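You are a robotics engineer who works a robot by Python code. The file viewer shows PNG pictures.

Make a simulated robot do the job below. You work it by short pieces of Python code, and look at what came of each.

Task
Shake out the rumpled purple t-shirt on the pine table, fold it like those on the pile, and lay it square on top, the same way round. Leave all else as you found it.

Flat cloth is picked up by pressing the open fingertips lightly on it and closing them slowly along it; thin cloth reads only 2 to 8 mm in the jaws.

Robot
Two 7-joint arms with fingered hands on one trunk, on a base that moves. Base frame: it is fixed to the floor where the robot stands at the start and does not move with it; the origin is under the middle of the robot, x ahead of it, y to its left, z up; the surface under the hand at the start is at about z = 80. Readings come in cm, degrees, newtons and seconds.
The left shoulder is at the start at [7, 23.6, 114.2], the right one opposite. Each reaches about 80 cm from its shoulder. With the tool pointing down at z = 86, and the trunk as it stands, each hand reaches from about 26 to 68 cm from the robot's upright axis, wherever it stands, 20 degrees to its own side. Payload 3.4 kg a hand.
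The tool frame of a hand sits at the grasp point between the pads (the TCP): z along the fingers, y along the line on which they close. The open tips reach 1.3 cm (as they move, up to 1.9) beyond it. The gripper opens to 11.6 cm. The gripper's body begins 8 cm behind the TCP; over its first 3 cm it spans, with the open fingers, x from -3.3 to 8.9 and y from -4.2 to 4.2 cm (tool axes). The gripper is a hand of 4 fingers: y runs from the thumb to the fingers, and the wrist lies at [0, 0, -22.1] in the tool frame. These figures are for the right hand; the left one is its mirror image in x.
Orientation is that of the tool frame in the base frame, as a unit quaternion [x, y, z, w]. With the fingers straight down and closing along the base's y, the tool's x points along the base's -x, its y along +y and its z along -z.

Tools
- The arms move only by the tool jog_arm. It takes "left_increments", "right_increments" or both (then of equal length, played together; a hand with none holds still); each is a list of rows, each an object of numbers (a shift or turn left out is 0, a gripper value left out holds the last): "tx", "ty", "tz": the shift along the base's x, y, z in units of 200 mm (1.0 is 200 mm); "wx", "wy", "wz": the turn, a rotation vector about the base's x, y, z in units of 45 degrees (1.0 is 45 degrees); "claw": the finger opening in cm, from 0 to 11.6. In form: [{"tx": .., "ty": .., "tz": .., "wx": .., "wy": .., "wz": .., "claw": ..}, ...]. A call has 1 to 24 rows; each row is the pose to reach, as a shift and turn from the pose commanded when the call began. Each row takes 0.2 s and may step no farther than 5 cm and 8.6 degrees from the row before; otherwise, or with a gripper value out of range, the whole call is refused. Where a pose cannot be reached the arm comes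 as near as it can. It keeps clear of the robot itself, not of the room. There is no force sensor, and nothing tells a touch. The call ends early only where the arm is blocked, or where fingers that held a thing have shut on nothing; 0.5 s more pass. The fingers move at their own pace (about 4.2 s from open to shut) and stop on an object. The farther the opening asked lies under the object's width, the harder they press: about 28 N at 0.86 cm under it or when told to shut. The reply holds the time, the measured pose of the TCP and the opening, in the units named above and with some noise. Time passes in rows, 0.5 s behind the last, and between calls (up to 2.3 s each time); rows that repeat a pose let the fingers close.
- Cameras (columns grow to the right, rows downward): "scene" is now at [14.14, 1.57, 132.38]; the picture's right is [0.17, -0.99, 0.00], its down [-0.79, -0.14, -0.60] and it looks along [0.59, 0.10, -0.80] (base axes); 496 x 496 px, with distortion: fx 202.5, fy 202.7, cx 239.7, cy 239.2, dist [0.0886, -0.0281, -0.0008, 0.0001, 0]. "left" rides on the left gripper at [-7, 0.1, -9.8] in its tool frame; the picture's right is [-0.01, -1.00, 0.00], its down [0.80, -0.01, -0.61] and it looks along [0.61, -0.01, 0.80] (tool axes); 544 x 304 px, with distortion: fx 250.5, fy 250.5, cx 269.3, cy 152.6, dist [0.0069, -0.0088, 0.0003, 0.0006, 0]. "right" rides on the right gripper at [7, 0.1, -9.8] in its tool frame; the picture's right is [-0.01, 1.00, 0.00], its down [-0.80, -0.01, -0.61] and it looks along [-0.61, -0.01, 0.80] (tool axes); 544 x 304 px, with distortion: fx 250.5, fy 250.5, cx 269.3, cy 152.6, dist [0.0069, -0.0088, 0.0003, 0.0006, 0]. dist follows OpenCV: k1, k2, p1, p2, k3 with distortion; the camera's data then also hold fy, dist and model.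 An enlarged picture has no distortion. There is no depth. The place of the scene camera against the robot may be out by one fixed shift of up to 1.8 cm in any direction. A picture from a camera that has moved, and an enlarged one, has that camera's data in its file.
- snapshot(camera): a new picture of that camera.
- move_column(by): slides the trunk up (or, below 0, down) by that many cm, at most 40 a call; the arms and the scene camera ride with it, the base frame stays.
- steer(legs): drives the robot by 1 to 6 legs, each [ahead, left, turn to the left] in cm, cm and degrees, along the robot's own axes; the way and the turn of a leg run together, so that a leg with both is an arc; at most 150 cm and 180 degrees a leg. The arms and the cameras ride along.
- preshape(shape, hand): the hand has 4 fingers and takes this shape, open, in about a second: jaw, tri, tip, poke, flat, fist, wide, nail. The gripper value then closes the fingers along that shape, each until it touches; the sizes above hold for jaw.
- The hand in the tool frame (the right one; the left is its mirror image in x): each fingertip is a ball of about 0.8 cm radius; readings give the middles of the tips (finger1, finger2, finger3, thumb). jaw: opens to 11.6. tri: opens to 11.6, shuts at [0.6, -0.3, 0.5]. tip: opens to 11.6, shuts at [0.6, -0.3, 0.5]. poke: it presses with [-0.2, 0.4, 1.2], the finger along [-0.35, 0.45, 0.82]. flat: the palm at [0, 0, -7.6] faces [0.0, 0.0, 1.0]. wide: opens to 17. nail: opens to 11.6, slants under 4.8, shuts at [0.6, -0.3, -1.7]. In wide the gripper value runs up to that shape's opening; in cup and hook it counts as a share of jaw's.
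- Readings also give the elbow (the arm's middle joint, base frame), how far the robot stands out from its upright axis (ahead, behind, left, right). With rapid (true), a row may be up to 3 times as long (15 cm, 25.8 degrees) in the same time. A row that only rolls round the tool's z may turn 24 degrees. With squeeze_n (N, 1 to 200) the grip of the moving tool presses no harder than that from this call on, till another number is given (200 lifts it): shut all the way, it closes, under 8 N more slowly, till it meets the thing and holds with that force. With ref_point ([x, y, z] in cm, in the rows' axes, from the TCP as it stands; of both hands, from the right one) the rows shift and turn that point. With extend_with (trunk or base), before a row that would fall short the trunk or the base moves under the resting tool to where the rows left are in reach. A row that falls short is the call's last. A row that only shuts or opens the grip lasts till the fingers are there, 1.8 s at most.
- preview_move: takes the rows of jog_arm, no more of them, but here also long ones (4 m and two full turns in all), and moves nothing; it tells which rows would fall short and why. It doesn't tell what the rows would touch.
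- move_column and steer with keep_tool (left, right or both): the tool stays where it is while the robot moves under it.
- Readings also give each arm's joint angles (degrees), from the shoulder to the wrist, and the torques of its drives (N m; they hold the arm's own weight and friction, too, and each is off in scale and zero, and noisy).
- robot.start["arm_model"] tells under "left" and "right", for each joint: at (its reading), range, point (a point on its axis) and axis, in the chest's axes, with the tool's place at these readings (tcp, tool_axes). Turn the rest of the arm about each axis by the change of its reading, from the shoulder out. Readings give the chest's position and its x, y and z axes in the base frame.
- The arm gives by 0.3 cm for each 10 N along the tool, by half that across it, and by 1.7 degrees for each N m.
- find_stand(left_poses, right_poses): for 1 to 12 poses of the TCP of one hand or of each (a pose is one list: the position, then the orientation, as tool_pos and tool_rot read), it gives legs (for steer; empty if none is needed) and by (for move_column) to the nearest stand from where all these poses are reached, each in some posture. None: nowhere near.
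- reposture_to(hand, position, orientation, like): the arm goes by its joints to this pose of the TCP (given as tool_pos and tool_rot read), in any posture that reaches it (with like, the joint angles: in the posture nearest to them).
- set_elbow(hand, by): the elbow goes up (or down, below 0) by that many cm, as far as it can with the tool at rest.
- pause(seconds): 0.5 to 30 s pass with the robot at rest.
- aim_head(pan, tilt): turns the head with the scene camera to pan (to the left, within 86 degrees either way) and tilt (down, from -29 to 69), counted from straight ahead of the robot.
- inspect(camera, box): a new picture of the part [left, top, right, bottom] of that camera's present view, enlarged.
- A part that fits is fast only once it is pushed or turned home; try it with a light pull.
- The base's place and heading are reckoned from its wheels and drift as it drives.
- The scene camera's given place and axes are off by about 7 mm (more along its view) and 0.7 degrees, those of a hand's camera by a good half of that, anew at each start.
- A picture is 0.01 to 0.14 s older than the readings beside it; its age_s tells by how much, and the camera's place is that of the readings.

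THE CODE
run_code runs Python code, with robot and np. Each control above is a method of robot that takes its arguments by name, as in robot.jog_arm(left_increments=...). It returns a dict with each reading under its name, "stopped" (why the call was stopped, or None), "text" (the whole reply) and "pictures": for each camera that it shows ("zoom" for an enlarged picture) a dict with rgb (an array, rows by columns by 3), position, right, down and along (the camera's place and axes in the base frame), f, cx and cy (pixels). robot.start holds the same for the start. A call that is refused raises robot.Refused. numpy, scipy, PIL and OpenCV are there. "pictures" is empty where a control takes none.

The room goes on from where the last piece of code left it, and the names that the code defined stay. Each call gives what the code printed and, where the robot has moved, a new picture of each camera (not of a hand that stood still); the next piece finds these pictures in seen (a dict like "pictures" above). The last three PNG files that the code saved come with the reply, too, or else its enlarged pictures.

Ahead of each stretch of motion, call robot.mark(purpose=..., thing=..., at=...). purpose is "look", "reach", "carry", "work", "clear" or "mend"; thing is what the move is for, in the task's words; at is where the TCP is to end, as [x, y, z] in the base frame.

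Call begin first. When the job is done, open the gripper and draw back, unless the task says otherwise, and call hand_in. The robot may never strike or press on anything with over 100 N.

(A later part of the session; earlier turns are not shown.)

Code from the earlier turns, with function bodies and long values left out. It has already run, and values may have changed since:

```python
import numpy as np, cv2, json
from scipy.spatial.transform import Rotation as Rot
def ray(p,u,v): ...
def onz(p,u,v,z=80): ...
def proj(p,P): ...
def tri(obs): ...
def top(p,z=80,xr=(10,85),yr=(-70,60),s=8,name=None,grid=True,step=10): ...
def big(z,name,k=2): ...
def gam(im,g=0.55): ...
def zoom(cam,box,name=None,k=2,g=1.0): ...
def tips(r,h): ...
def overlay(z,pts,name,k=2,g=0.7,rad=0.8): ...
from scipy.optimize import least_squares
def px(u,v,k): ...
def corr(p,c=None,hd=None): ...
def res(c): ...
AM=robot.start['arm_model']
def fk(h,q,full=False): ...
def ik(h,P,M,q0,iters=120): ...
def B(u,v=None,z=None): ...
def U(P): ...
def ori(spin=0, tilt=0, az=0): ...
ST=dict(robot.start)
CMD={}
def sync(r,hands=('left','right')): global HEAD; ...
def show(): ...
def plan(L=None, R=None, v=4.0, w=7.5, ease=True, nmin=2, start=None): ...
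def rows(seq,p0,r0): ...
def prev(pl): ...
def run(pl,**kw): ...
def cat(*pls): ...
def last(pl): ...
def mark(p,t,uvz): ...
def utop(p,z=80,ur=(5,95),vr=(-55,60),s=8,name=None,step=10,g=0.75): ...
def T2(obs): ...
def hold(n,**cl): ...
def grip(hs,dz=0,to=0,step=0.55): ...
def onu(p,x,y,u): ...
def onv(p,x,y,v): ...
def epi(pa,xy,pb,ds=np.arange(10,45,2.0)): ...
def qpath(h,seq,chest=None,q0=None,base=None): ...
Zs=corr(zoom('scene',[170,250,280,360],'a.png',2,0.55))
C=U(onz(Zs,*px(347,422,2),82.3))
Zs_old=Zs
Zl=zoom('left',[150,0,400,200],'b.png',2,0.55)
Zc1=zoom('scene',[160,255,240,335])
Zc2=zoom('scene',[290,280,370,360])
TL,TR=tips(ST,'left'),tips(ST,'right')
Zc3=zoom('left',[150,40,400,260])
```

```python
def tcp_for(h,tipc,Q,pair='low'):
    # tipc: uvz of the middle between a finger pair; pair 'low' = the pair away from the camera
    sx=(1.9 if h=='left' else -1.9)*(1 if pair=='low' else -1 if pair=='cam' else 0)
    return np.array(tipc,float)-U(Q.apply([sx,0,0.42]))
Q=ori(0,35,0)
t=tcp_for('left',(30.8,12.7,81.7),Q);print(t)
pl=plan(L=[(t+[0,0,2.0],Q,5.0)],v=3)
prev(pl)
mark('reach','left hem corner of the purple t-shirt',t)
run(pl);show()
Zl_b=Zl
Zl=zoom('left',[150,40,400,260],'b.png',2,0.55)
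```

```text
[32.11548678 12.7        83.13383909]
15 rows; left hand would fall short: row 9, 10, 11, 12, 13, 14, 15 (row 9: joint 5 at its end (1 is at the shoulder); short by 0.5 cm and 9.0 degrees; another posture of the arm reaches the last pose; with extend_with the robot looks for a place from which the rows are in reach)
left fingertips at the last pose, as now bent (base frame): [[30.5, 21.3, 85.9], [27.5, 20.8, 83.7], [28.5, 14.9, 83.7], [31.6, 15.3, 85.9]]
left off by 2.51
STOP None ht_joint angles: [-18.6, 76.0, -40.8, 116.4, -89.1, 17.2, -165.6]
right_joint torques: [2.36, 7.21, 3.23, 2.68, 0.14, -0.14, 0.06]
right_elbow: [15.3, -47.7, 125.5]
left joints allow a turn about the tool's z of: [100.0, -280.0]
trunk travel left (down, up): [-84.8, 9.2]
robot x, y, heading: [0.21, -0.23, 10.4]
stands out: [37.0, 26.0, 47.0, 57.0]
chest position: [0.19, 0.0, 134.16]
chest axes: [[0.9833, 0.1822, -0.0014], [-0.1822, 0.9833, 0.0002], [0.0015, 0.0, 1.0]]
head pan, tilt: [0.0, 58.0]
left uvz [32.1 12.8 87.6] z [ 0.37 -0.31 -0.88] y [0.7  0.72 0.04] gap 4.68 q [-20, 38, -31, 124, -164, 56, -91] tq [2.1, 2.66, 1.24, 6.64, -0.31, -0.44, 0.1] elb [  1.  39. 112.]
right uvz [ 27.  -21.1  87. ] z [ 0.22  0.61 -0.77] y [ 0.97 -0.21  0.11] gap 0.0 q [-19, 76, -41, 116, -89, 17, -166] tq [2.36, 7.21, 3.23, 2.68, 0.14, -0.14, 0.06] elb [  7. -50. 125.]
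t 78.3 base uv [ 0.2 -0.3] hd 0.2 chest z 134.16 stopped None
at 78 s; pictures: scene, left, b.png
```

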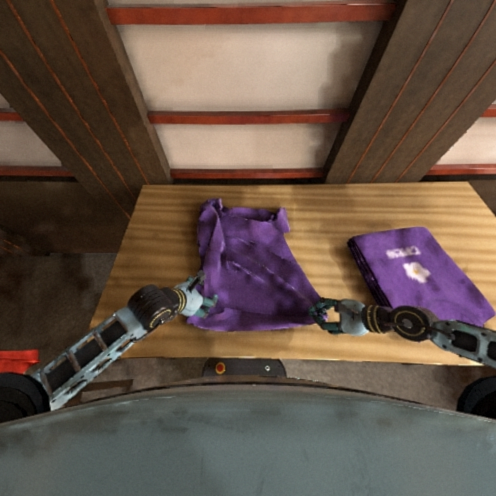

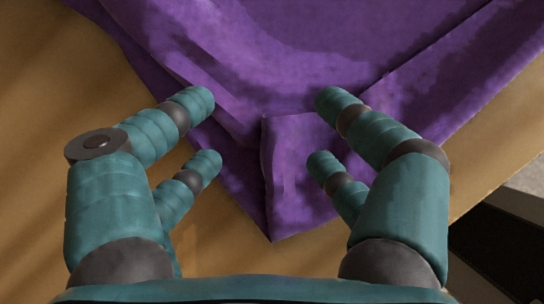

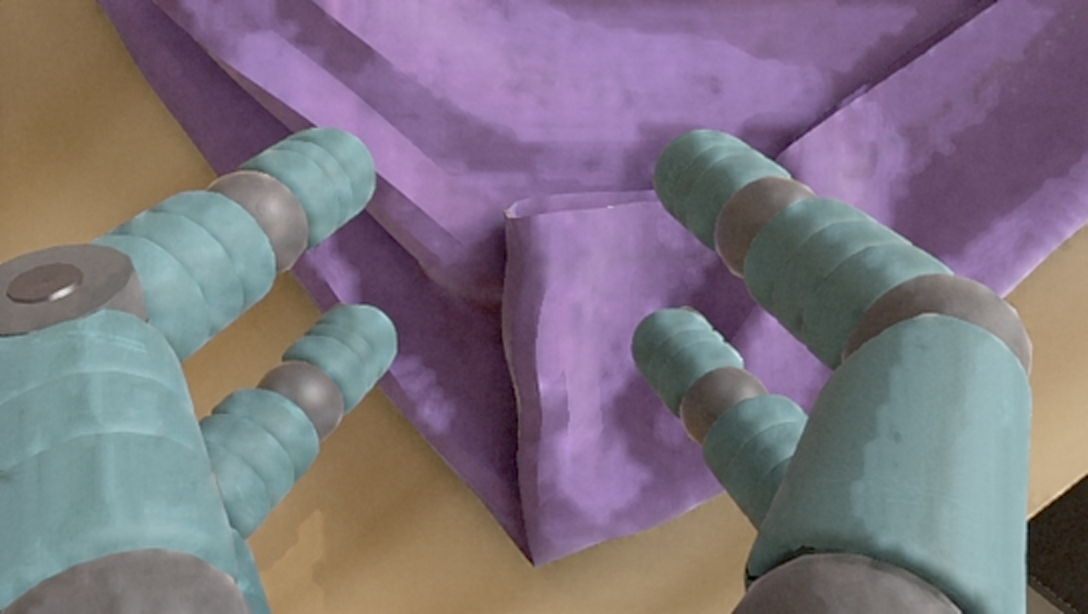

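```python
def go(pl,**kw):
    N=len(next(iter(pl.values())));idx=sorted(set(np.linspace(0,N-1,min(N,24)).round().astype(int)))
    r=robot.preview_move(**{h+'_increments':rows([s[i] for i in idx],*CMD[h][:2]) for h,s in pl.items()})
    if 'every row is in reach' not in r['text']:
        print('NOT RUN',N,r['text'][:600]);return False
    return run(pl,**kw)
print('corner',T2([(Zl_b,*px(466,350,2)),(Zl,*px(508,213,2))]))
print('corner3',T2([(Zl_b,*px(466,350,2)),(Zl,*px(508,213,2)),(Zs_old,*px(347,422,2))]))
print('kink',T2([(Zl_b,*px(616,105,2)),(Zl,*px(835,108,2))]))
print('ridge',T2([(Zl_b,*px(445,405,2)),(Zl,*px(467,247,2))]))
print('vertex',T2([(Zs_old,*px(150,655,2)),(Zl,*px(535,565,2))]))
print('corner',T2([(Zs_old,*px(347,422,2)),(Zl,*px(508,213,2))]))
print(U(tips(ST,'left')).round(1))
```

```text
corner (array([33.67, 12.66, 79.67]), [0.03, 0.03])
corner3 (array([33.69, 12.51, 80.06]), [0.1, 0.17, 0.26])
kink (array([30.93,  7.82, 89.06]), [0.2, 0.2])
ridge (array([33.65, 13.33, 85.18]), [0.19, 0.19])
vertex (array([25.45, 19.02, 79.79]), [0.33, 0.33])
corner (array([33.71, 12.46, 79.98]), [0.21, 0.21])
[[35.7 13.7 88.2]
 [33.2 16.1 86.4]
 [28.9 11.5 86.2]
 [31.3  9.2 88. ]]
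at 78 s; pictures: none, as the robot has not moved
```

```python
Q=ori(-44,29,-44)
t=tcp_for('left',(30.9,13.75,81.5),Q);print(t)
mark('reach','left hem corner of the purple t-shirt',t)
ok=go(plan(L=[(t+[0,0,1.5],Q,3.6),(t,Q,3.6)],v=1.5));show();print(U(tips(ST,'left')).round(1))
Zl=zoom('left',[150,40,400,260],'a.png',2,0.55)
```

```text
[31.94891066 12.73707875 82.78847856]
left uvz [31.9 12.7 82.7] z [ 0.35 -0.33 -0.87] y [0.69 0.72 0.  ] gap 3.5 q [-19, 37, -34, 114, -161, 48, -93] tq [2.73, 2.51, 1.41, 5.93, -0.22, -0.51, 0.07] elb [  2.  39. 112.]
right uvz [ 27.  -21.1  87.1] z [ 0.22  0.61 -0.77] y [ 0.97 -0.21  0.11] gap 0.0 q [-19, 76, -41, 116, -89, 17, -166] tq [2.54, 6.4, 3.34, 2.65, 0.22, -0.14, 0.02] elb [  7. -50. 125.]
t 79.9 base uv [ 0.2 -0.3] hd 0.2 chest z 134.16 stopped None
[[35.1 13.2 83.3]
 [32.7 15.5 81.3]
 [29.2 11.9 81.4]
 [31.4  9.4 83.3]]
at 80 s; pictures: scene, left, a.png
```

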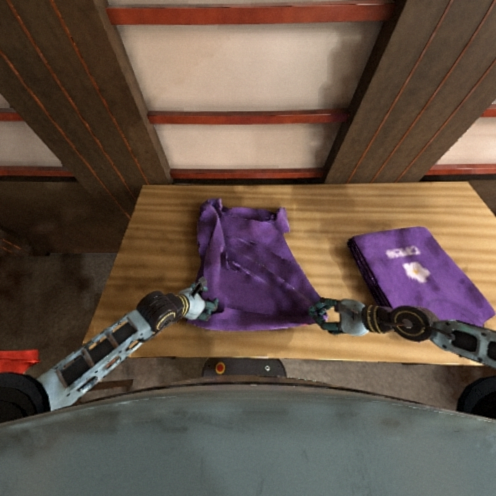

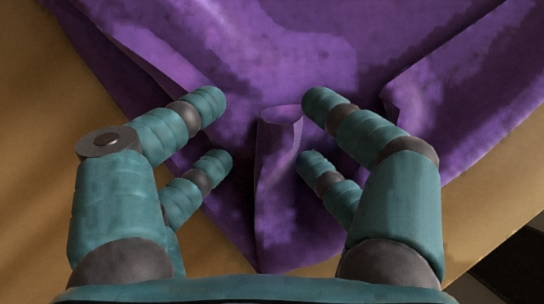

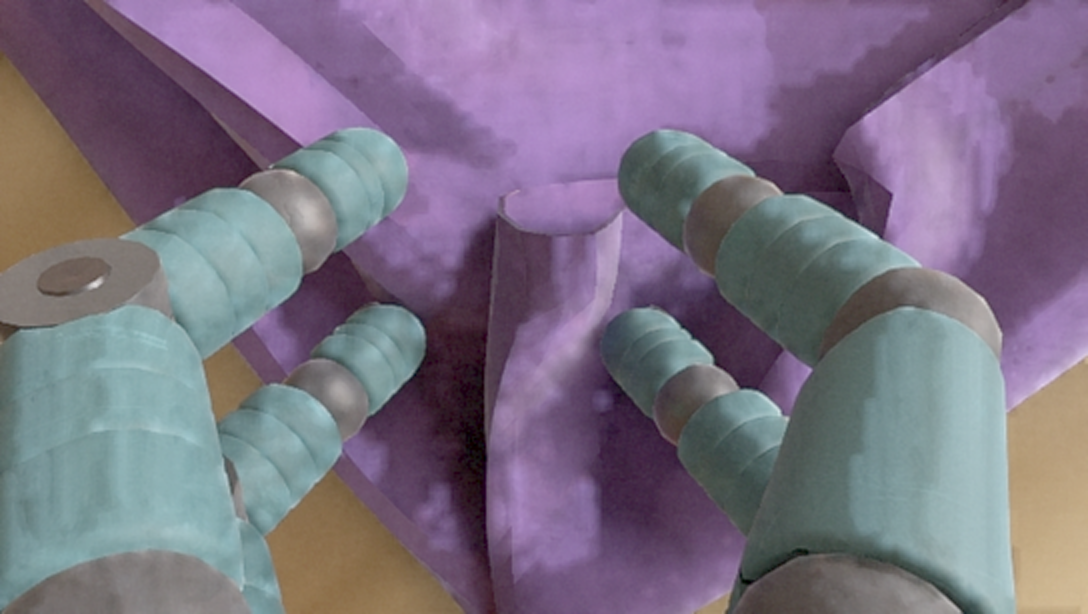

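```python
p,q,c=CMD['left']
run({'left':[(p+[0,0,0.1],q,3.0),(p+[0,0,0.25],q,2.4),(p+[0,0,0.35],q,1.8),(p+[0,0,0.35],q,0),(p+[0,0,0.35],q,0),(p+[0,0,0.35],q,0)]});show();print(ST['left_fingertips'])
mark('work','shake out the purple t-shirt',(32,16,91))
go(plan(L=[((32,13.5,87),None,0),((32,16,91),None,0)],v=2));print(ST['left_fingertips'])
Zl=zoom('left',[150,40,400,260],'a.png',2,0.55)
Zs=corr(zoom('scene',[160,240,280,360],'b.png',2,0.55))
```

```text
left uvz [31.9 12.7 83.1] z [ 0.35 -0.33 -0.87] y [0.69 0.72 0.  ] gap 0.0 q [-19, 37, -34, 114, -161, 48, -93] tq [2.5, 2.97, 1.43, 6.22, -0.21, -0.51, 0.06] elb [  2.  39. 112.]
right uvz [ 26.9 -21.1  87.1] z [ 0.22  0.61 -0.77] y [ 0.97 -0.21  0.11] gap 0.0 q [-19, 76, -41, 116, -89, 17, -166] tq [2.54, 6.69, 3.34, 2.65, 0.19, -0.16, 0.04] elb [  7. -50. 125.]
t 82.5 base uv [ 0.2 -0.3] hd 0.2 chest z 134.16 stopped None
[[-1.93, 0.67, 0.65], [1.92, 0.66, 0.77], [1.91, -0.76, 0.7], [-1.93, -0.16, 0.51]]
[[-1.93, 0.67, 0.65], [1.92, 0.66, 0.77], [1.91, -0.76, 0.7], [-1.93, -0.16, 0.51]]
at 87 s; pictures: scene, left, a.png, b.png
```

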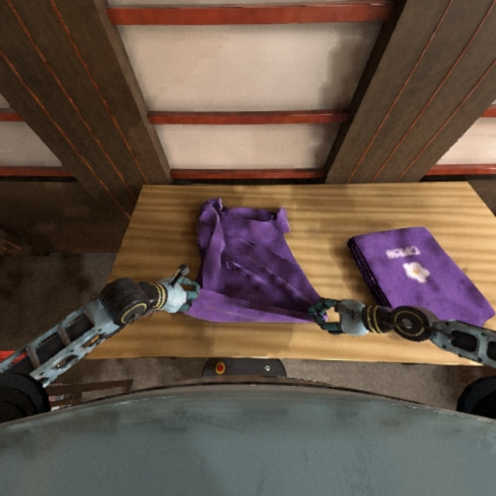

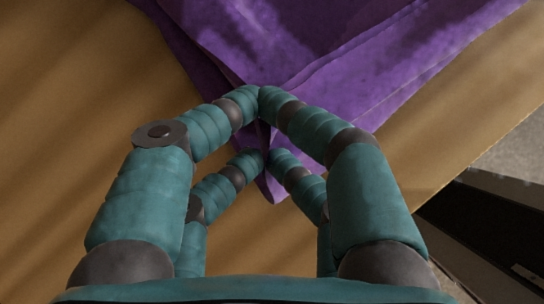

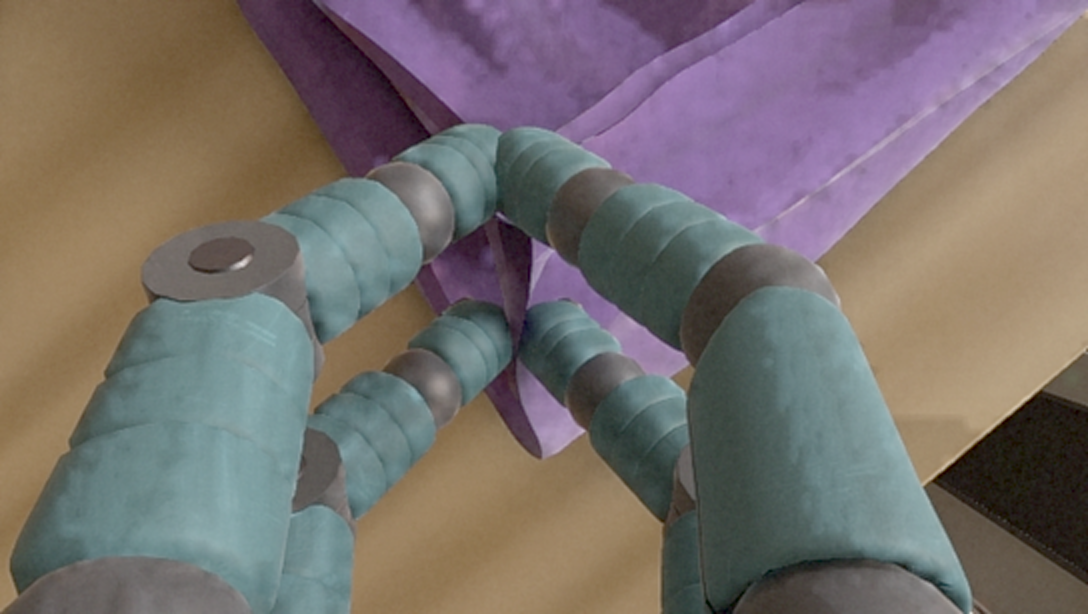

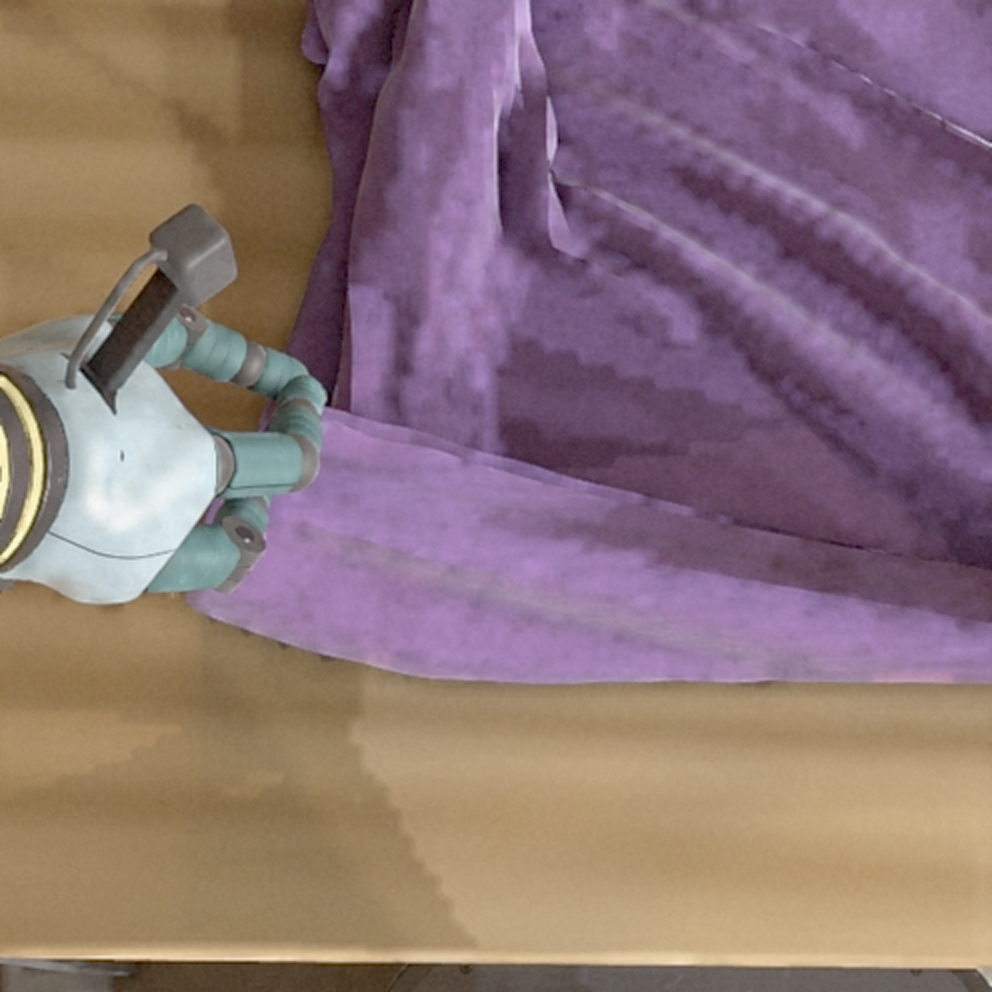

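```python
def T_(h,c,Q): return (tcp_for(h,c,Q),Q,0)
print(U(tips(ST,'left')).round(1),U(tips(ST,'right')).round(1))
pl=plan(L=[T_('left',(42,19,108),ori(-40,45,-40)),T_('left',(52,22,133),ori(-30,65,-30)),T_('left',(58,23.5,155),ori(-25,80,-25))],
        R=[T_('right',(41,-20.5,108),ori(240,55,55)),T_('right',(52,-18,133),ori(215,70,35)),T_('right',(58,-17,156),ori(205,80,25))],v=4.2)
mark('work','shake out the purple t-shirt',(58,23.5,157))
ok=go(pl);show()
if ok:
    r=robot.aim_head(pan=0,tilt=30);sync(r,())
```

```text
[[33.8 15.  91.4]
 [31.4 17.3 89.4]
 [30.4 16.3 89.5]
 [33.2 14.4 91.5]] [[ 27.7 -19.3  87.9]
 [ 27.6 -22.5  85.8]
 [ 26.1 -22.1  85.5]
 [ 26.8 -19.2  87.8]]
left uvz [ 57.9  23.5 156.9] z [ 0.9  -0.41 -0.17] y [ 0.42  0.91 -0.  ] gap 0.0 q [80, 42, -18, 100, -117, 78, -77] tq [10.32, 2.21, 3.55, 1.92, -0.52, -1.01, 0.1] elb [ 28.  41. 133.]
right uvz [ 58.  -17.  157.9] z [ 0.89  0.42 -0.17] y [ 0.42 -0.91 -0.  ] gap 0.0 q [0, 147, 23, 100, -30, 13, -90] tq [6.71, 2.65, 4.01, -5.91, 0.03, -0.96, 0.03] elb [ 10. -38. 158.]
t 93.6 base uv [ 0.2 -0.3] hd 0.2 chest z 134.19 stopped None
at 96 s; pictures: scene, right, left
```

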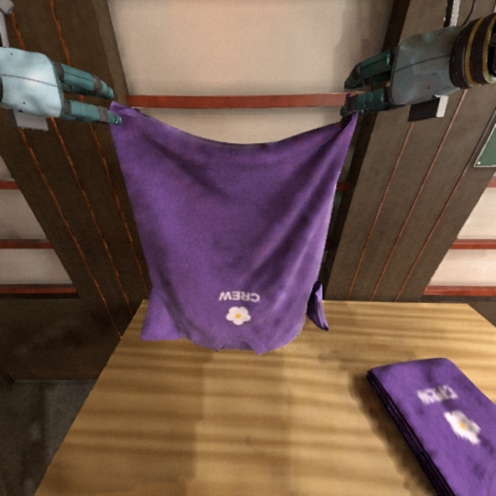

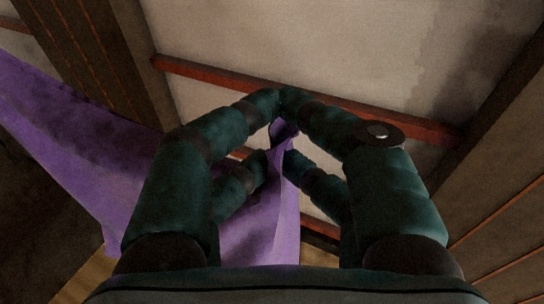

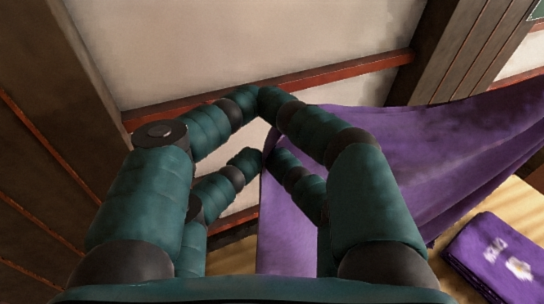

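```python
Zs=corr(zoom('scene',[90,70,390,370],'a.png',2,0.6))
c=corr(seen['scene'])
q=dict(Zs)
pts=np.array([onu(c,x,y,58) for x,y in[(116,103),(150,119),(190,135),(240,144),(290,138),(330,124),(355,112)]]);print(pts.round(1),np.linalg.norm(np.diff(pts,axis=0),axis=1).sum())
for n,xy in dict(flower=(238,316),neckL=(217,350),neckR=(262,355)).items(): print(n,onu(c,*xy,58).round(1))
Zs2=corr(zoom('scene',[130,260,340,370],'b.png',2,0.6))
```

```text
[[ 58.   21.7 157. ]
 [ 58.   16.7 154.9]
 [ 58.   10.2 152.7]
 [ 58.    1.3 151.3]
 [ 58.   -7.7 152.1]
 [ 58.  -14.2 154.1]
 [ 58.  -17.9 155.7]] 41.158440436568505
flower [ 58.    2.1 104.5]
neckL [58.   9.3 87.9]
neckR [58.  -6.  85.3]
at 99 s; pictures: a.png, b.png
```

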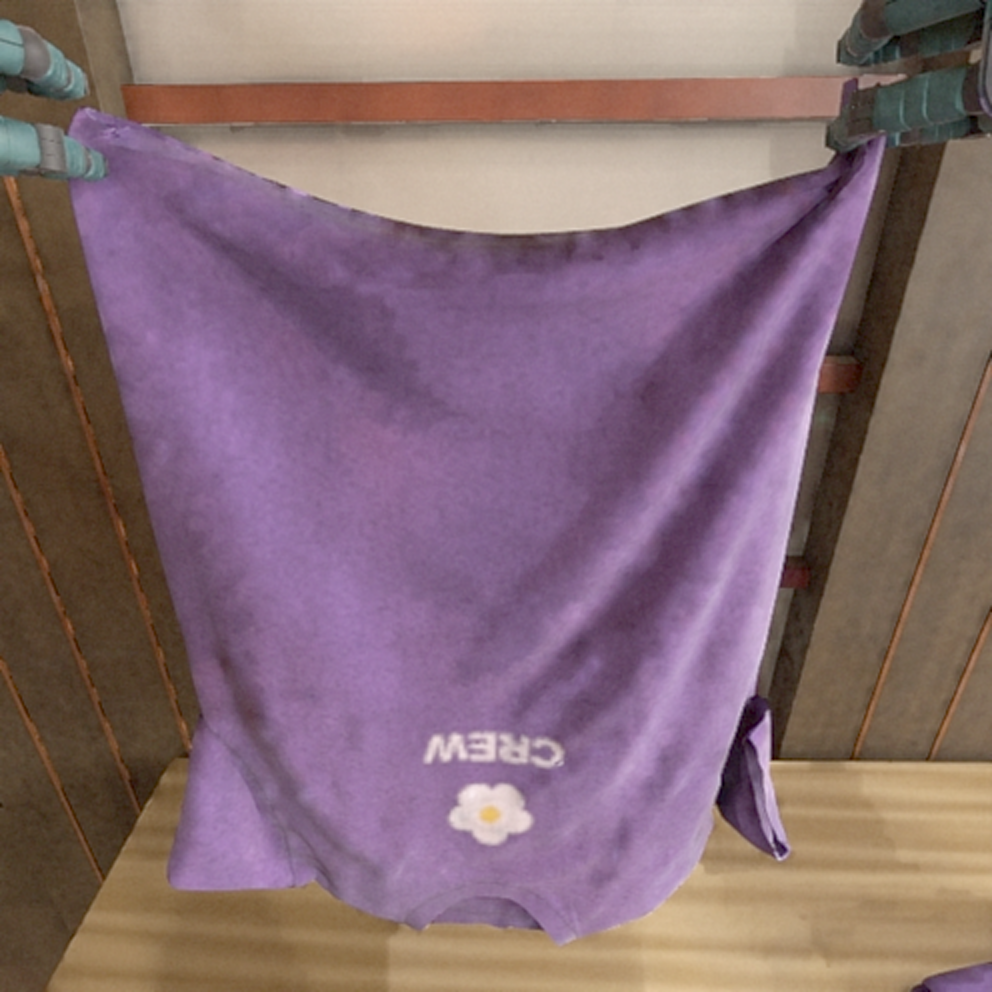

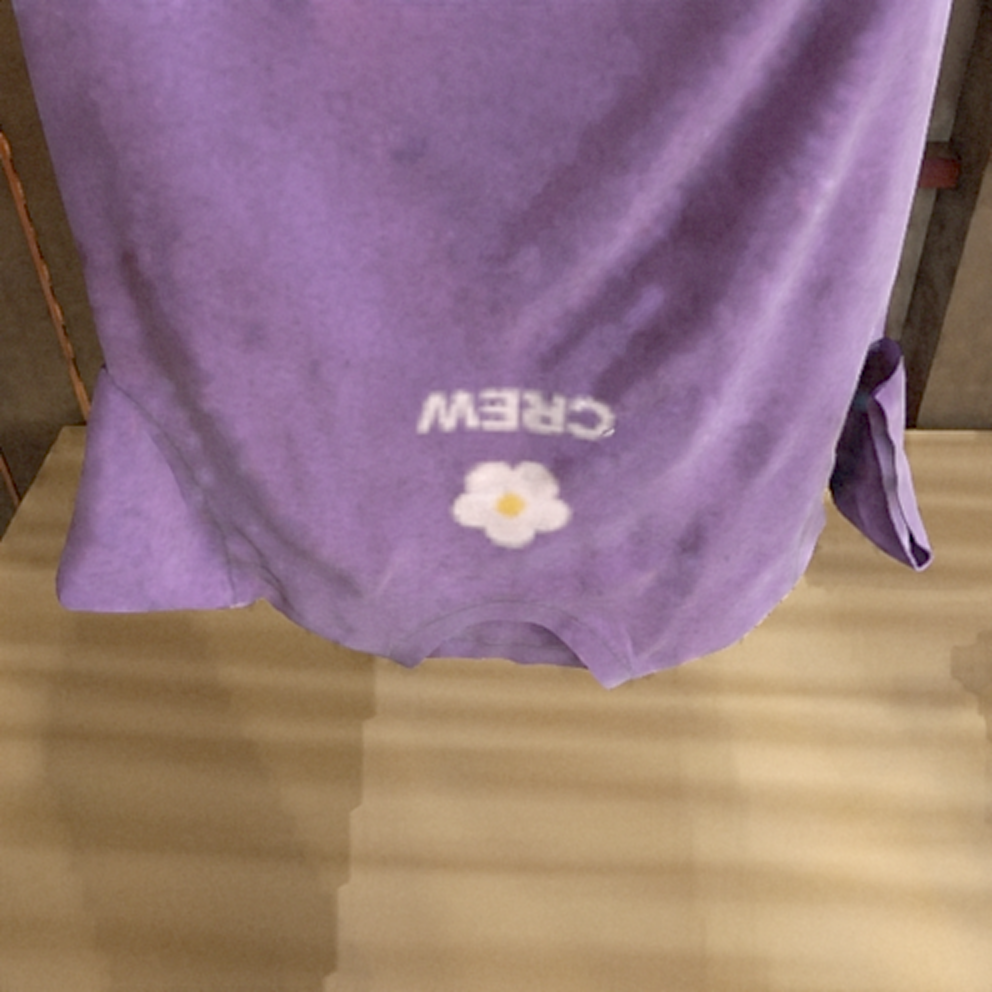

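```python
mark('work','shake out the purple t-shirt',(62,26.5,163))
r=robot.set_elbow(hand='right',by=-18);sync(r,());show()
ok=go(plan(L=[T_('left',(62,26.5,160.5),ori(-25,80,-25))],R=[T_('right',(62,-18,162),ori(205,80,25))],v=2));show()
Zs=corr(zoom('scene',[90,50,390,350],'a.png',2,0.6))
```

```text
left uvz [ 57.9  23.4 156.9] z [ 0.9  -0.41 -0.17] y [ 0.42  0.91 -0.  ] gap 0.0 q [80, 42, -18, 100, -117, 78, -77] tq [10.91, 1.97, 3.53, 1.81, -0.49, -1.0, 0.09] elb [ 28.  41. 133.]
right uvz [ 58.  -17.  157.9] z [ 0.89  0.42 -0.17] y [ 0.42 -0.91  0.  ] gap 0.0 q [-63, 124, 108, 100, -102, 54, -59] tq [9.77, 1.26, 5.9, -1.9, -0.5, -0.87, 0.11] elb [ 22. -45. 143.]
t 101.8 base uv [ 0.2 -0.3] hd 0.2 chest z 134.18 stopped None
left uvz [ 61.9  26.4 162.3] z [ 0.89 -0.41 -0.17] y [ 0.42  0.91 -0.01] gap 0.0 q [94, 36, -22, 77, -116, 78, -89] tq [11.92, 1.16, 2.85, 2.0, -0.76, -1.05, 0.07] elb [ 29.  39. 138.]
right uvz [ 62.  -18.  163.9] z [ 0.89  0.42 -0.17] y [ 0.43 -0.9   0.  ] gap 0.0 q [-49, 134, 94, 78, -87, 50, -72] tq [10.78, 1.88, 5.54, -2.63, -0.59, -0.86, 0.05] elb [ 23. -41. 148.]
t 104.0 base uv [ 0.2 -0.3] hd 0.2 chest z 134.15 stopped None
at 105 s; pictures: scene, right, left, a.png
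```

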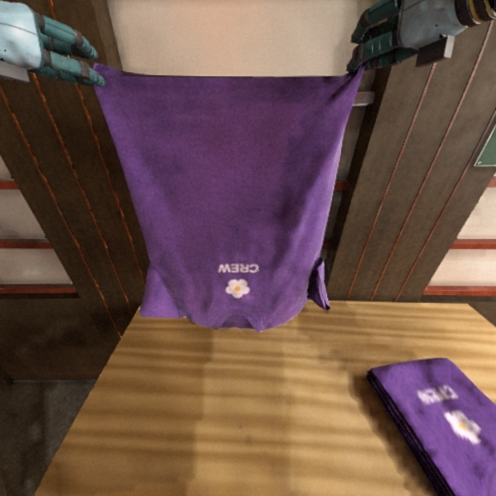

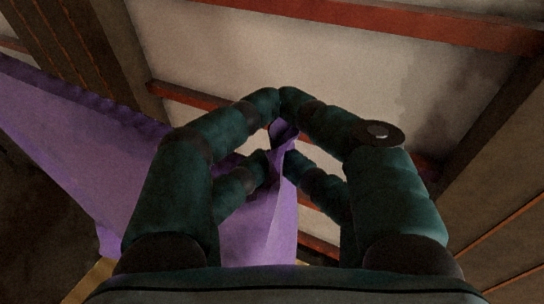

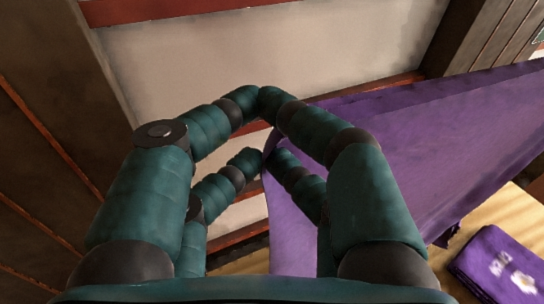

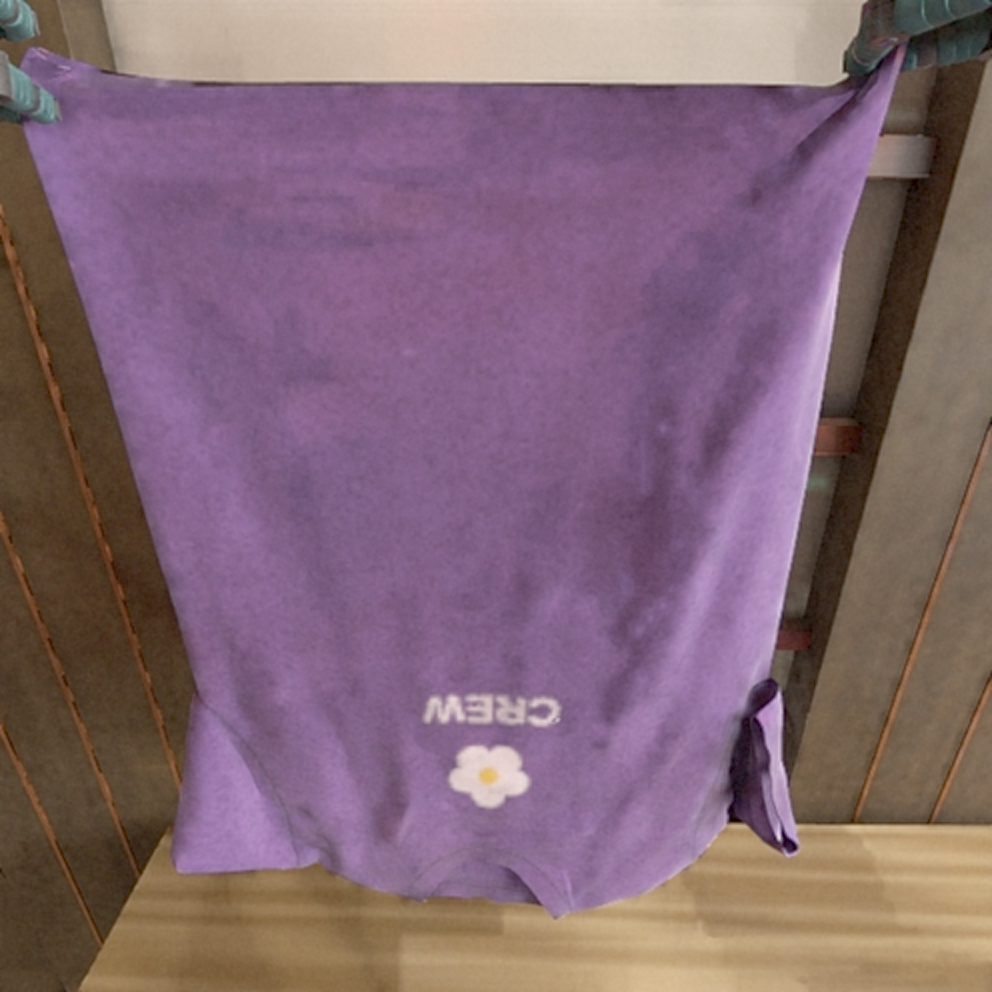

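```python
def lay(azE,tE,u0=82,vl=25.8,vr=-17.8,zE=84):
    def LR(u,z,az,t): return T_('left',(u,vl,z-0.7),ori(-az,t,-az)),T_('right',(u,vr,z+0.7*(z>100)),ori(180+az,t,az))
    a=[LR(u0,150,8,88)]
    b=[LR(u0-3,143,10,85),LR(62,130,20,80),LR(48,119,30,75),LR(30,103,(30+azE)/2,(75+tE)/2),LR(19,90,azE-4,tE),LR(16,zE,azE,tE)]
    pA=plan(L=[x[0] for x in a],R=[x[1] for x in a],v=2.6)
    pB=plan(L=[x[0] for x in b],R=[x[1] for x in b],v=4.3,start=last(pA))
    return pA,pB
for azE,tE,u0 in((60,60,81),(45,55,81),(75,60,80)):
    pA,pB=lay(azE,tE,u0);print(azE,tE,u0,len(pA['left']),len(pB['left']));r=prev(cat(pA,pB))
```

```text
60 60 81 11 24
35 rows; left hand would fall short: row 20, 21, 22, 23, 24 (row 20: joint 7 at its end (1 is at the shoulder); short by 0.9 cm and 1.0 degrees; another posture of the arm reaches the last pose; with extend_with the robot looks for a place from which the rows are in reach)
right hand would fall short: row 6, 7, 8, 9, 15, 16, 17, 18, 19, 20, 21, 22, 23, 24 (row 6: joint 2 at its end (1 is at the shoulder); short by 1.3 cm and 1.0 degrees; another posture of the arm reaches the last pose; with extend_with the robot looks for a place from which the rows are in reach)
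left fingertips at the last pose, as now bent (base frame): [[13.1, 27.0, 86.4], [11.8, 28.4, 83.1], [10.7, 27.5, 83.1], [12.3, 26.6, 86.5]]
right fingertips at the last pose, as now bent (base frame): [[20.0, -12.9, 87.2], [19.6, -15.1, 84.0], [18.1, -14.4, 84.0], [19.2, -12.7, 87.2]]
45 55 81 11 24
35 rows; left hand would fall short: row 21, 22, 23, 24 (row 21: joint 7 at its end (1 is at the shoulder); short by 6.6 cm and 5.0 degrees; another posture of the arm reaches the last pose; with extend_with the robot looks for a place from which the rows are in reach)
right hand would fall short: row 6, 7, 8, 9, 15, 16, 17, 18, 19, 20, 21, 22, 23, 24 (row 6: joint 2 at its end (1 is at the shoulder); short by 1.3 cm and 1.0 degrees; another posture of the arm reaches the last pose; with extend_with the robot looks for a place from which the rows are in reach)
left fingertips at the last pose, as now bent (base frame): [[13.5, 27.4, 86.2], [11.7, 28.6, 83.1], [10.9, 27.4, 83.1], [12.9, 26.7, 86.3]]
right fingertips at the last pose, as now bent (base frame): [[20.6, -13.1, 87.0], [19.5, -15.2, 84.0], [18.2, -14.3, 84.0], [19.8, -12.6, 87.0]]
75 60 80 11 24
35 rows; left hand would fall short: row 20, 21, 22, 23, 24 (row 20: joint 7 at its end (1 is at the shoulder); short by 1.4 cm and 2.0 degrees; another posture of the arm reaches the last pose; with extend_with the robot looks for a place from which the rows are in reach)
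right hand would fall short: row 7, 8, 15, 16, 17, 18, 19, 20, 21, 22, 23, 24 (row 7: joint 1, 2 at its end (1 is at the shoulder); short by 4.0 cm and 3.0 degrees; another posture of the arm reaches the last pose; with extend_with the robot looks for a place from which the rows are in reach)
left fingertips at the last pose, as now bent (base frame): [[12.7, 26.6, 86.4], [11.9, 28.3, 83.1], [10.5, 27.6, 83.1], [11.8, 26.3, 86.5]]
right fingertips at the last pose, as now bent (base frame): [[19.5, -12.7, 87.2], [19.7, -14.9, 84.0], [18.1, -14.6, 84.0], [18.6, -12.7, 87.2]]
at 108 s; pictures: scene
```

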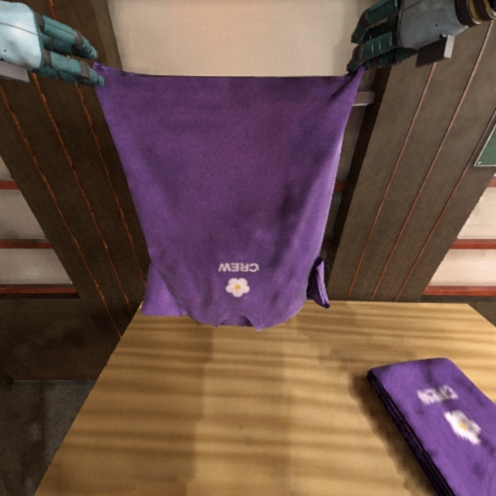

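```python
def chest_frame(chest=None,base=None):
    b=ST['robot x, y, heading'] if base is None else base
    Rc=Rot.from_euler('z',b[2],degrees=True)
    return np.array([b[0],b[1],ST['chest position'][2] if chest is None else chest])+Rc.apply([0.0,0.17,0]),Rc
def fkU(h,q,**k):
    cp,Rc=chest_frame(**k);p,m=fk(h,q);return U(Rc.apply(p)+cp)
q=np.array(ST['right_joint angles']);print(q,fkU('right',q),U(ST['right_tool_pos']))
def solve(h,uvz,Q,q0,want=None,**k):
    cp,Rc=chest_frame(**k);P=Rc.inv().apply(B(uvz)-cp);M=(Rc.inv()*Q).as_matrix()
    rg=np.array(AM[h]['range'])
    def f(q):
        p,m=fk(h,q);e=np.r_[p-P,20*Rot.from_matrix(m@M.T).as_rotvec()]*10
        return np.r_[e,want(q) if want else 0.001*(q-q0)]
    r=least_squares(f,np.clip(q0,rg[:,0]+1.1,rg[:,1]-1.1),bounds=(rg[:,0]+1,rg[:,1]-1));return r.x,np.linalg.norm(r.fun[:6])/10
for uvz,az in(((62,-18,163.9),25),((52,-20,158),35),((47,-22,155),35),((45,-22,155),45),((50,-24,155),20)):
  for ch in(134,143):
    Q=ori(180+az,80,az)
    qb,e=solve('right',uvz,Q,q,lambda x:[0.02*(x[1]-90)],chest=ch)
    qa=qb+np.array([180,180-2*qb[1],-180,0,0,0,0])
    dev=np.array([fkU('right',qb+(qa-qb)*s,chest=ch)-np.array(uvz) for s in np.linspace(0,1,11)])
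    print(uvz,az,ch,qb.round(),round(e,2),'dev',dev[5].round(1),dev[10].round(1))
```

```text
[-48.7 134.   94.4  78.3 -87.   50.3 -72.2] [ 61.26976464 -18.31696288 164.16380841] [ 61.95243906 -17.99523534 163.88      ]
(62, -18, 163.9) 25 134 [-46. 135.  90.  76. -84.  48. -73.] 0.0 dev [-10.  -44.7  -9.7] [-0.  0.  0.]
(62, -18, 163.9) 25 143 [-55. 125.  90.  95. -98.  41. -61.] 0.0 dev [ -5.6 -33.5  -4. ] [-0.  0.  0.]
(52, -20, 158) 35 134 [-44. 111.  90. 105. -74.  47. -77.] 0.0 dev [ -1.4 -18.   -1.5] [-0.  0.  0.]
(52, -20, 158) 35 143 [-55. 101.  90. 119. -84.  37. -73.] 0.0 dev [-0.1 -8.7 -0.1] [-0.  0.  0.]
(47, -22, 155) 35 134 [-42.  99.  90. 117. -74.  49. -76.] 0.0 dev [-0.2 -6.7 -0.2] [-0.  0.  0.]
(47, -22, 155) 35 143 [-55.  87.  90. 131. -81.  38. -76.] 0.0 dev [-0.1  1.8 -0.1] [ 0. -0.  0.]
(45, -22, 155) 45 134 [-42.  97.  90. 114. -56.  50. -93.] 0.0 dev [-0.  -4.8 -0.1] [-0.  0.  0.]
(45, -22, 155) 45 143 [ -55.   85.   90.  127.  -58.   40. -100.] 0.0 dev [-0.3  3.5 -0.2] [ 0. -0.  0.]
(50, -24, 155) 20 134 [-42. 103.  90. 119. -96.  54. -55.] 0.0 dev [ -0.8 -10.1  -0.9] [-0.  0.  0.]
(50, -24, 155) 20 143 [ -55.   92.   90.  133. -109.   45.  -49.] 0.0 dev [-0.  -1.7 -0. ] [ 0. -0.  0.]
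at 108 s; pictures: none, as the robot has not moved
```

```python
mark('mend','right arm posture, shirt held',(47,-22,159))
Qr=ori(215,80,35);Ql=ori(-35,80,-35)
ok=go(plan(L=[((47,17,149),Ql,0)],R=[((47,-22,150),Qr,0)],v=3))
if ok:
    r=robot.move_column(by=9);sync(r)
show()
qb=np.array(ST['right_joint angles']);qa=qb+np.array([180,180-2*qb[1],-180,0,0,0,0])
print(qa,np.array([fkU('right',qb+(qa-qb)*s)-fkU('right',qb) for s in np.linspace(0,1,7)]).round(1))
```

```text
left uvz [ 47.   17.  157.9] z [ 0.81 -0.56 -0.17] y [ 0.57  0.82 -0.  ] gap 0.0 q [57, 48, -5, 131, -109, 77, -66] tq [8.69, 3.02, 3.11, -0.38, -0.61, -0.88, 0.09] elb [ 24.  44. 135.]
right uvz [ 47.  -22.  158.9] z [ 0.81  0.57 -0.17] y [ 0.58 -0.82  0.  ] gap 0.0 q [-40, 91, 82, 126, -77, 43, -76] tq [5.15, 5.93, 5.87, -2.86, -0.09, -0.86, 0.06] elb [ 10. -51. 145.]
t 114.9 base uv [ 0.2 -0.3] hd 0.2 chest z 143.06 stopped None
[140.5  88.6 -98.2 126.2 -77.   43.4 -76.3] [[ 0.   0.   0. ]
 [ 0.  -0.6  0. ]
 [ 0.  -0.9  0. ]
 [ 0.  -0.9  0. ]
 [ 0.  -0.6  0. ]
 [ 0.  -0.2  0. ]
 [-0.   0.   0. ]]
at 115 s; pictures: scene, right, left
```

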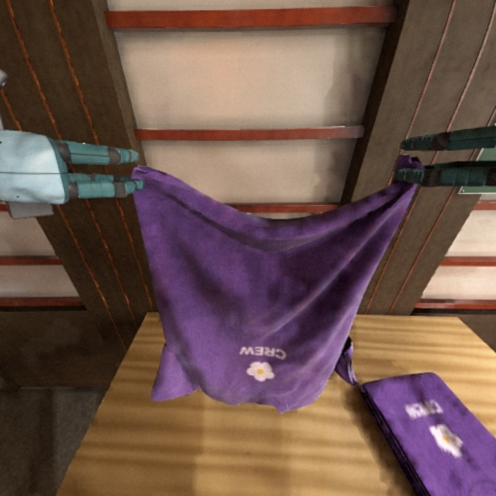

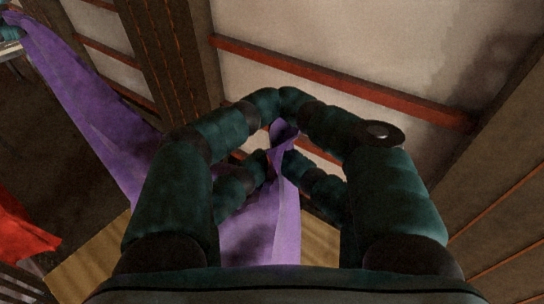

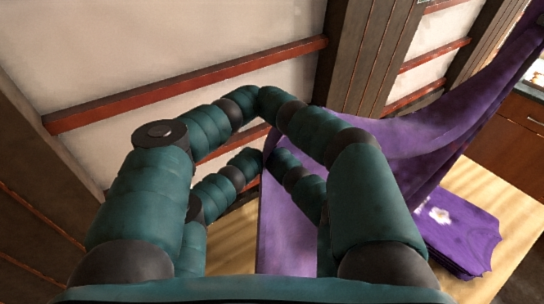

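```python
P=U(ST['right_tool_pos'])
best=None
for q1 in(60,80,100,120):
    qa,e=solve('right',P,Qr,np.array([q1,80,40-q1,126,-80,48,-74.]),lambda x:[0.1*(x[0]-q1)])
    dev=np.array([fkU('right',qb+(qa-qb)*s)-fkU('right',qb) for s in np.linspace(0,1,11)])
    print(qa.round(),round(e,2),dev[np.argmax(np.linalg.norm(dev,axis=1))].round(1))
    if q1==120:best=qa
r=robot.reposture_to(hand='right',position=ST['right_tool_pos'],orientation=ST['right_tool_rot'],like=[float(x) for x in best]);sync(r);show()
for azE,tE,u0 in((45,55,82),(30,45,82)):
    pA,pB=lay(azE,tE,u0);print(azE,tE,u0,len(pA['left']),len(pB['left']));r=prev(cat(pA,pB))
```

```text
[ 60.  83. -16. 126. -83.  49. -74.] 0.0 [ 0.3 -2.5 -0.1]
[ 80.  87. -37. 126. -80.  46. -75.] 0.0 [ 0.3 -1.5 -0.1]
[100.  87. -58. 126. -79.  44. -75.] 0.0 [ 0.3 -1.3 -0.1]
[120.  88. -78. 126. -78.  44. -76.] 0.0 [ 0.2 -1.1 -0. ]
left uvz [ 47.  17. 158.] z [ 0.81 -0.56 -0.17] y [ 0.57  0.82 -0.  ] gap 0.0 q [57, 48, -5, 131, -109, 77, -66] tq [8.17, 3.47, 3.33, -0.06, -0.66, -0.93, 0.08] elb [ 24.  44. 135.]
right uvz [ 47.  -22.1 159. ] z [ 0.81  0.56 -0.17] y [ 0.57 -0.82 -0.  ] gap 0.0 q [-39, 91, 81, 126, -77, 43, -76] tq [5.33, 6.02, 5.49, -2.51, -0.2, -0.98, 0.09] elb [ 10. -51. 145.]
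t 121.1 base uv [ 0.2 -0.3] hd 0.2 chest z 143.06 stopped None
45 55 82 17 25
42 rows; left hand would fall short: row 20, 21, 22, 23, 24 (row 20: joint 7 at its end (1 is at the shoulder); short by 3.4 cm and 2.0 degrees; another posture of the arm reaches the last pose; with extend_with the robot looks for a place from which the rows are in reach)
right hand would fall short: row 10, 11, 12, 13, 14, 15, 16, 17, 18, 19, 20, 21, 22, 23, 24 (row 10: joint 1, 2 at its end (1 is at the shoulder); short by 2.9 cm and 2.0 degrees; another posture of the arm reaches the last pose; with extend_with the robot looks for a place from which the rows are in reach)
left fingertips at the last pose, as now bent (base frame): [[13.5, 27.4, 86.2], [11.8, 28.7, 83.1], [10.9, 27.4, 83.1], [12.9, 26.8, 86.4]]
right fingertips at the last pose, as now bent (base frame): [[20.6, -13.0, 87.0], [19.5, -15.2, 84.0], [18.2, -14.2, 84.0], [19.8, -12.6, 87.0]]
30 45 82 17 24
41 rows; left hand would fall short: row 22, 23, 24 (row 22: joint 1, 7 at its end (1 is at the shoulder); short by 6.0 cm and 5.0 degrees; another posture of the arm reaches the last pose; with extend_with the robot looks for a place from which the rows are in reach)
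right hand would fall short: row 10, 11, 12, 13, 14, 15, 16, 17, 18, 19, 20, 21, 22, 23, 24 (row 10: joint 1, 2 at its end (1 is at the shoulder); short by 2.9 cm and 2.0 degrees; another posture of the arm reaches the last pose; with extend_with the robot looks for a place from which the rows are in reach)
left fingertips at the last pose, as now bent (base frame): [[14.1, 27.9, 85.8], [11.6, 28.8, 83.1], [11.1, 27.4, 83.1], [13.7, 27.1, 85.9]]
right fingertips at the last pose, as now bent (base frame): [[21.4, -13.2, 86.5], [19.4, -15.3, 84.0], [18.4, -14.1, 84.0], [20.7, -12.6, 86.6]]
at 122 s; pictures: scene
```

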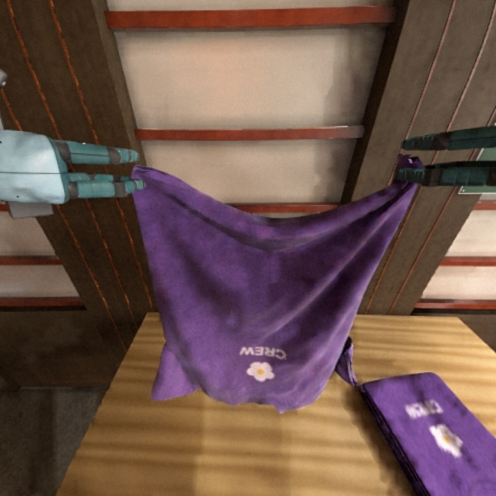

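```python
print(ST['text']); print(best)
import inspect as _i
print([m for m in dir(robot) if not m.startswith('_')]); print(robot.reposture_to.__doc__)
```

```text
time_s: 121.1
left_tool_pos: [43.21, 25.02, 157.99]
left_tool_rot: [0.161, 0.747, -0.137, 0.63]
left_finger_gap: 0.0
left_shape: jaw
left_fingertips: [[-1.93, 0.67, 0.65], [1.92, 0.66, 0.77], [1.91, -0.76, 0.7], [-1.93, -0.16, 0.51]]
left_joint angles: [57.0, 48.4, -4.7, 131.0, -108.9, 76.8, -66.4]
left_joint torques: [8.17, 3.47, 3.33, -0.06, -0.66, -0.93, 0.08]
left_elbow: [15.5, 47.5, 135.5]
right_tool_pos: [50.13, -13.42, 159.01]
right_tool_rot: [0.707, 0.293, 0.594, -0.248]
right_finger_gap: 0.0
right_shape: jaw
right_fingertips: [[1.94, 0.5, 0.55], [-1.86, 0.78, 0.29], [-1.91, -0.78, 0.39], [1.87, -0.4, 0.52]]
right_joint angles: [-38.9, 91.3, 81.4, 126.2, -77.1, 43.4, -76.0]
right_joint torques: [5.33, 6.02, 5.49, -2.51, -0.2, -0.98, 0.09]
right_elbow: [18.6, -48.3, 145.5]
trunk travel left (down, up): [-93.8, 0.2]
robot x, y, heading: [0.21, -0.23, 10.4]
stands out: [49.0, 26.0, 52.0, 57.0]
chest position: [0.29, 0.01, 143.06]
chest axes: [[0.9833, 0.182, -0.002], [-0.182, 0.9833, 0.0003], [0.002, 0.0001, 1.0]]
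head pan, tilt: [0.0, 30.0]
[120.          87.82463933 -78.18864354 125.69308018 -78.10135206
  43.54059302 -75.72993347]
['Refused', 'start']
None
at 122 s; pictures: none, as the robot has not moved
```

```python
qb=np.array(ST['right_joint angles'])
Pn=np.array([53,-19,158.5])
qa,e=solve('right',Pn,Qr,np.array([90,60,-45,120,-85,50,-74.]),lambda x:[0.1*(x[0]-90)])
print(qa.round(),e,np.array([fkU('right',qb+(qa-qb)*s) for s in np.linspace(0,1,7)]).round(1))
mark('mend','right arm posture, shirt held',Pn)
try:
    r=robot.reposture_to(hand='right',position=[float(x) for x in B(Pn)],orientation=[float(x) for x in Qr.as_quat()],like=[float(x) for x in qa]);sync(r);show();print(r['text'][:200])
except robot.Refused as e: print('refused',e)
```

```text
[ 90.  73. -52. 117. -92.  46. -71.] 2.5969219984437608e-14 [[ 46.5 -22.2 159.2]
 [ 47.6 -25.5 159.2]
 [ 48.7 -27.3 158.9]
 [ 49.9 -27.3 158.5]
 [ 51.1 -25.3 158.4]
 [ 52.2 -22.2 158.4]
 [ 53.  -19.  158.5]]
left uvz [ 46.9  17.  158. ] z [ 0.81 -0.56 -0.17] y [ 0.57  0.82 -0.  ] gap 0.0 q [57, 49, -5, 131, -109, 76, -66] tq [8.38, 3.13, 3.2, -0.33, -0.7, -0.95, 0.03] elb [ 24.  44. 136.]
right uvz [ 53.  -19.  158.5] z [ 0.81  0.57 -0.17] y [ 0.57 -0.82  0.  ] gap 0.0 q [-20, 107, 52, 118, -77, 29, -74] tq [6.22, 6.47, 6.36, -3.45, -0.06, -0.97, 0.01] elb [ 12. -49. 152.]
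t 127.2 base uv [ 0.2 -0.3] hd 0.2 chest z 143.06 stopped None
time_s: 127.2
left_tool_pos: [43.19, 25.04, 157.99]
left_tool_rot: [0.161, 0.747, -0.137, 0.63]
left_finger_gap: 0.0
left_shape: jaw
left_fingertips: [[-1.93, 0.67, 0.65], [1.92, 0.7, 0.58], [1.92, -0
at 128 s; pictures: scene, right
```

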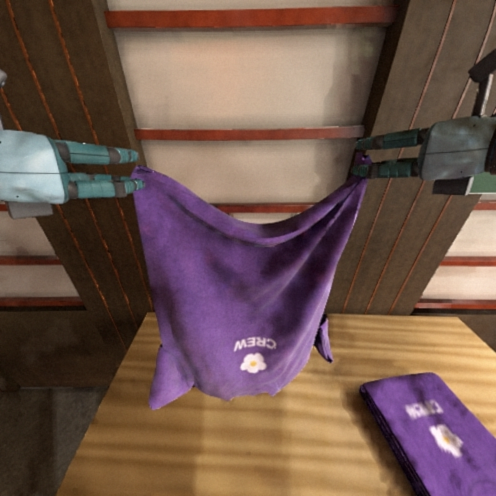

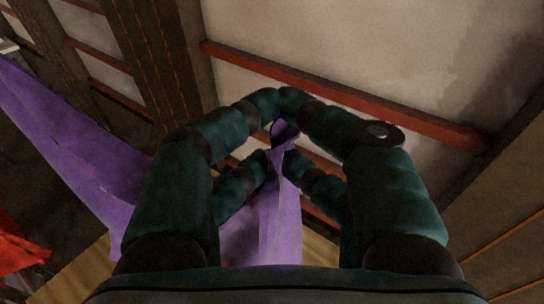

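```python
for uvz in((43,-22,154),(41,-22,153)):
    print(solve('right',uvz,Qr,np.array([-35,85,70,130,-77,43,-76.]),lambda x:[0.1*(x[0]+30)])[0].round())
mark('mend','right arm posture, shirt held',(42,-22,153))
ok=go(plan(R=[((42,-22,153),Qr,0)],v=3));show()
if ST['right_joint angles'][1]<88:
    r=robot.set_elbow(hand='right',by=-16);sync(r,());show()
```

```text
[-30.  79.  70. 139. -82.  45. -75.]
[-30.  74.  72. 143. -81.  47. -75.]
left uvz [ 47.  17. 158.] z [ 0.81 -0.56 -0.17] y [ 0.57  0.82 -0.  ] gap 0.0 q [57, 49, -5, 131, -109, 76, -66] tq [8.17, 3.44, 3.5, 0.01, -0.71, -0.97, 0.08] elb [ 24.  44. 135.]
right uvz [ 42. -22. 153.] z [ 0.81  0.56 -0.17] y [ 0.57 -0.82  0.  ] gap 0.0 q [-12, 72, 55, 142, -85, 52, -74] tq [3.55, 6.65, 4.11, -2.08, -0.14, -0.88, 0.04] elb [  8. -50. 137.]
t 130.8 base uv [ 0.2 -0.3] hd 0.2 chest z 143.06 stopped None
left uvz [ 46.9  17.1 158. ] z [ 0.81 -0.56 -0.17] y [ 0.57  0.82 -0.  ] gap 0.0 q [57, 49, -5, 131, -109, 76, -66] tq [8.14, 3.75, 3.47, 0.03, -0.66, -0.98, 0.06] elb [ 24.  44. 136.]
right uvz [ 42. -22. 153.] z [ 0.81  0.56 -0.17] y [ 0.57 -0.82 -0.  ] gap 0.0 q [36, 35, 25, 142, -104, 92, -78] tq [7.04, 4.31, 1.69, -0.35, -0.18, -0.97, 0.09] elb [ 22. -40. 127.]
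t 132.9 base uv [ 0.2 -0.3] hd 0.2 chest z 143.1 stopped None
at 133 s; pictures: scene, right
```

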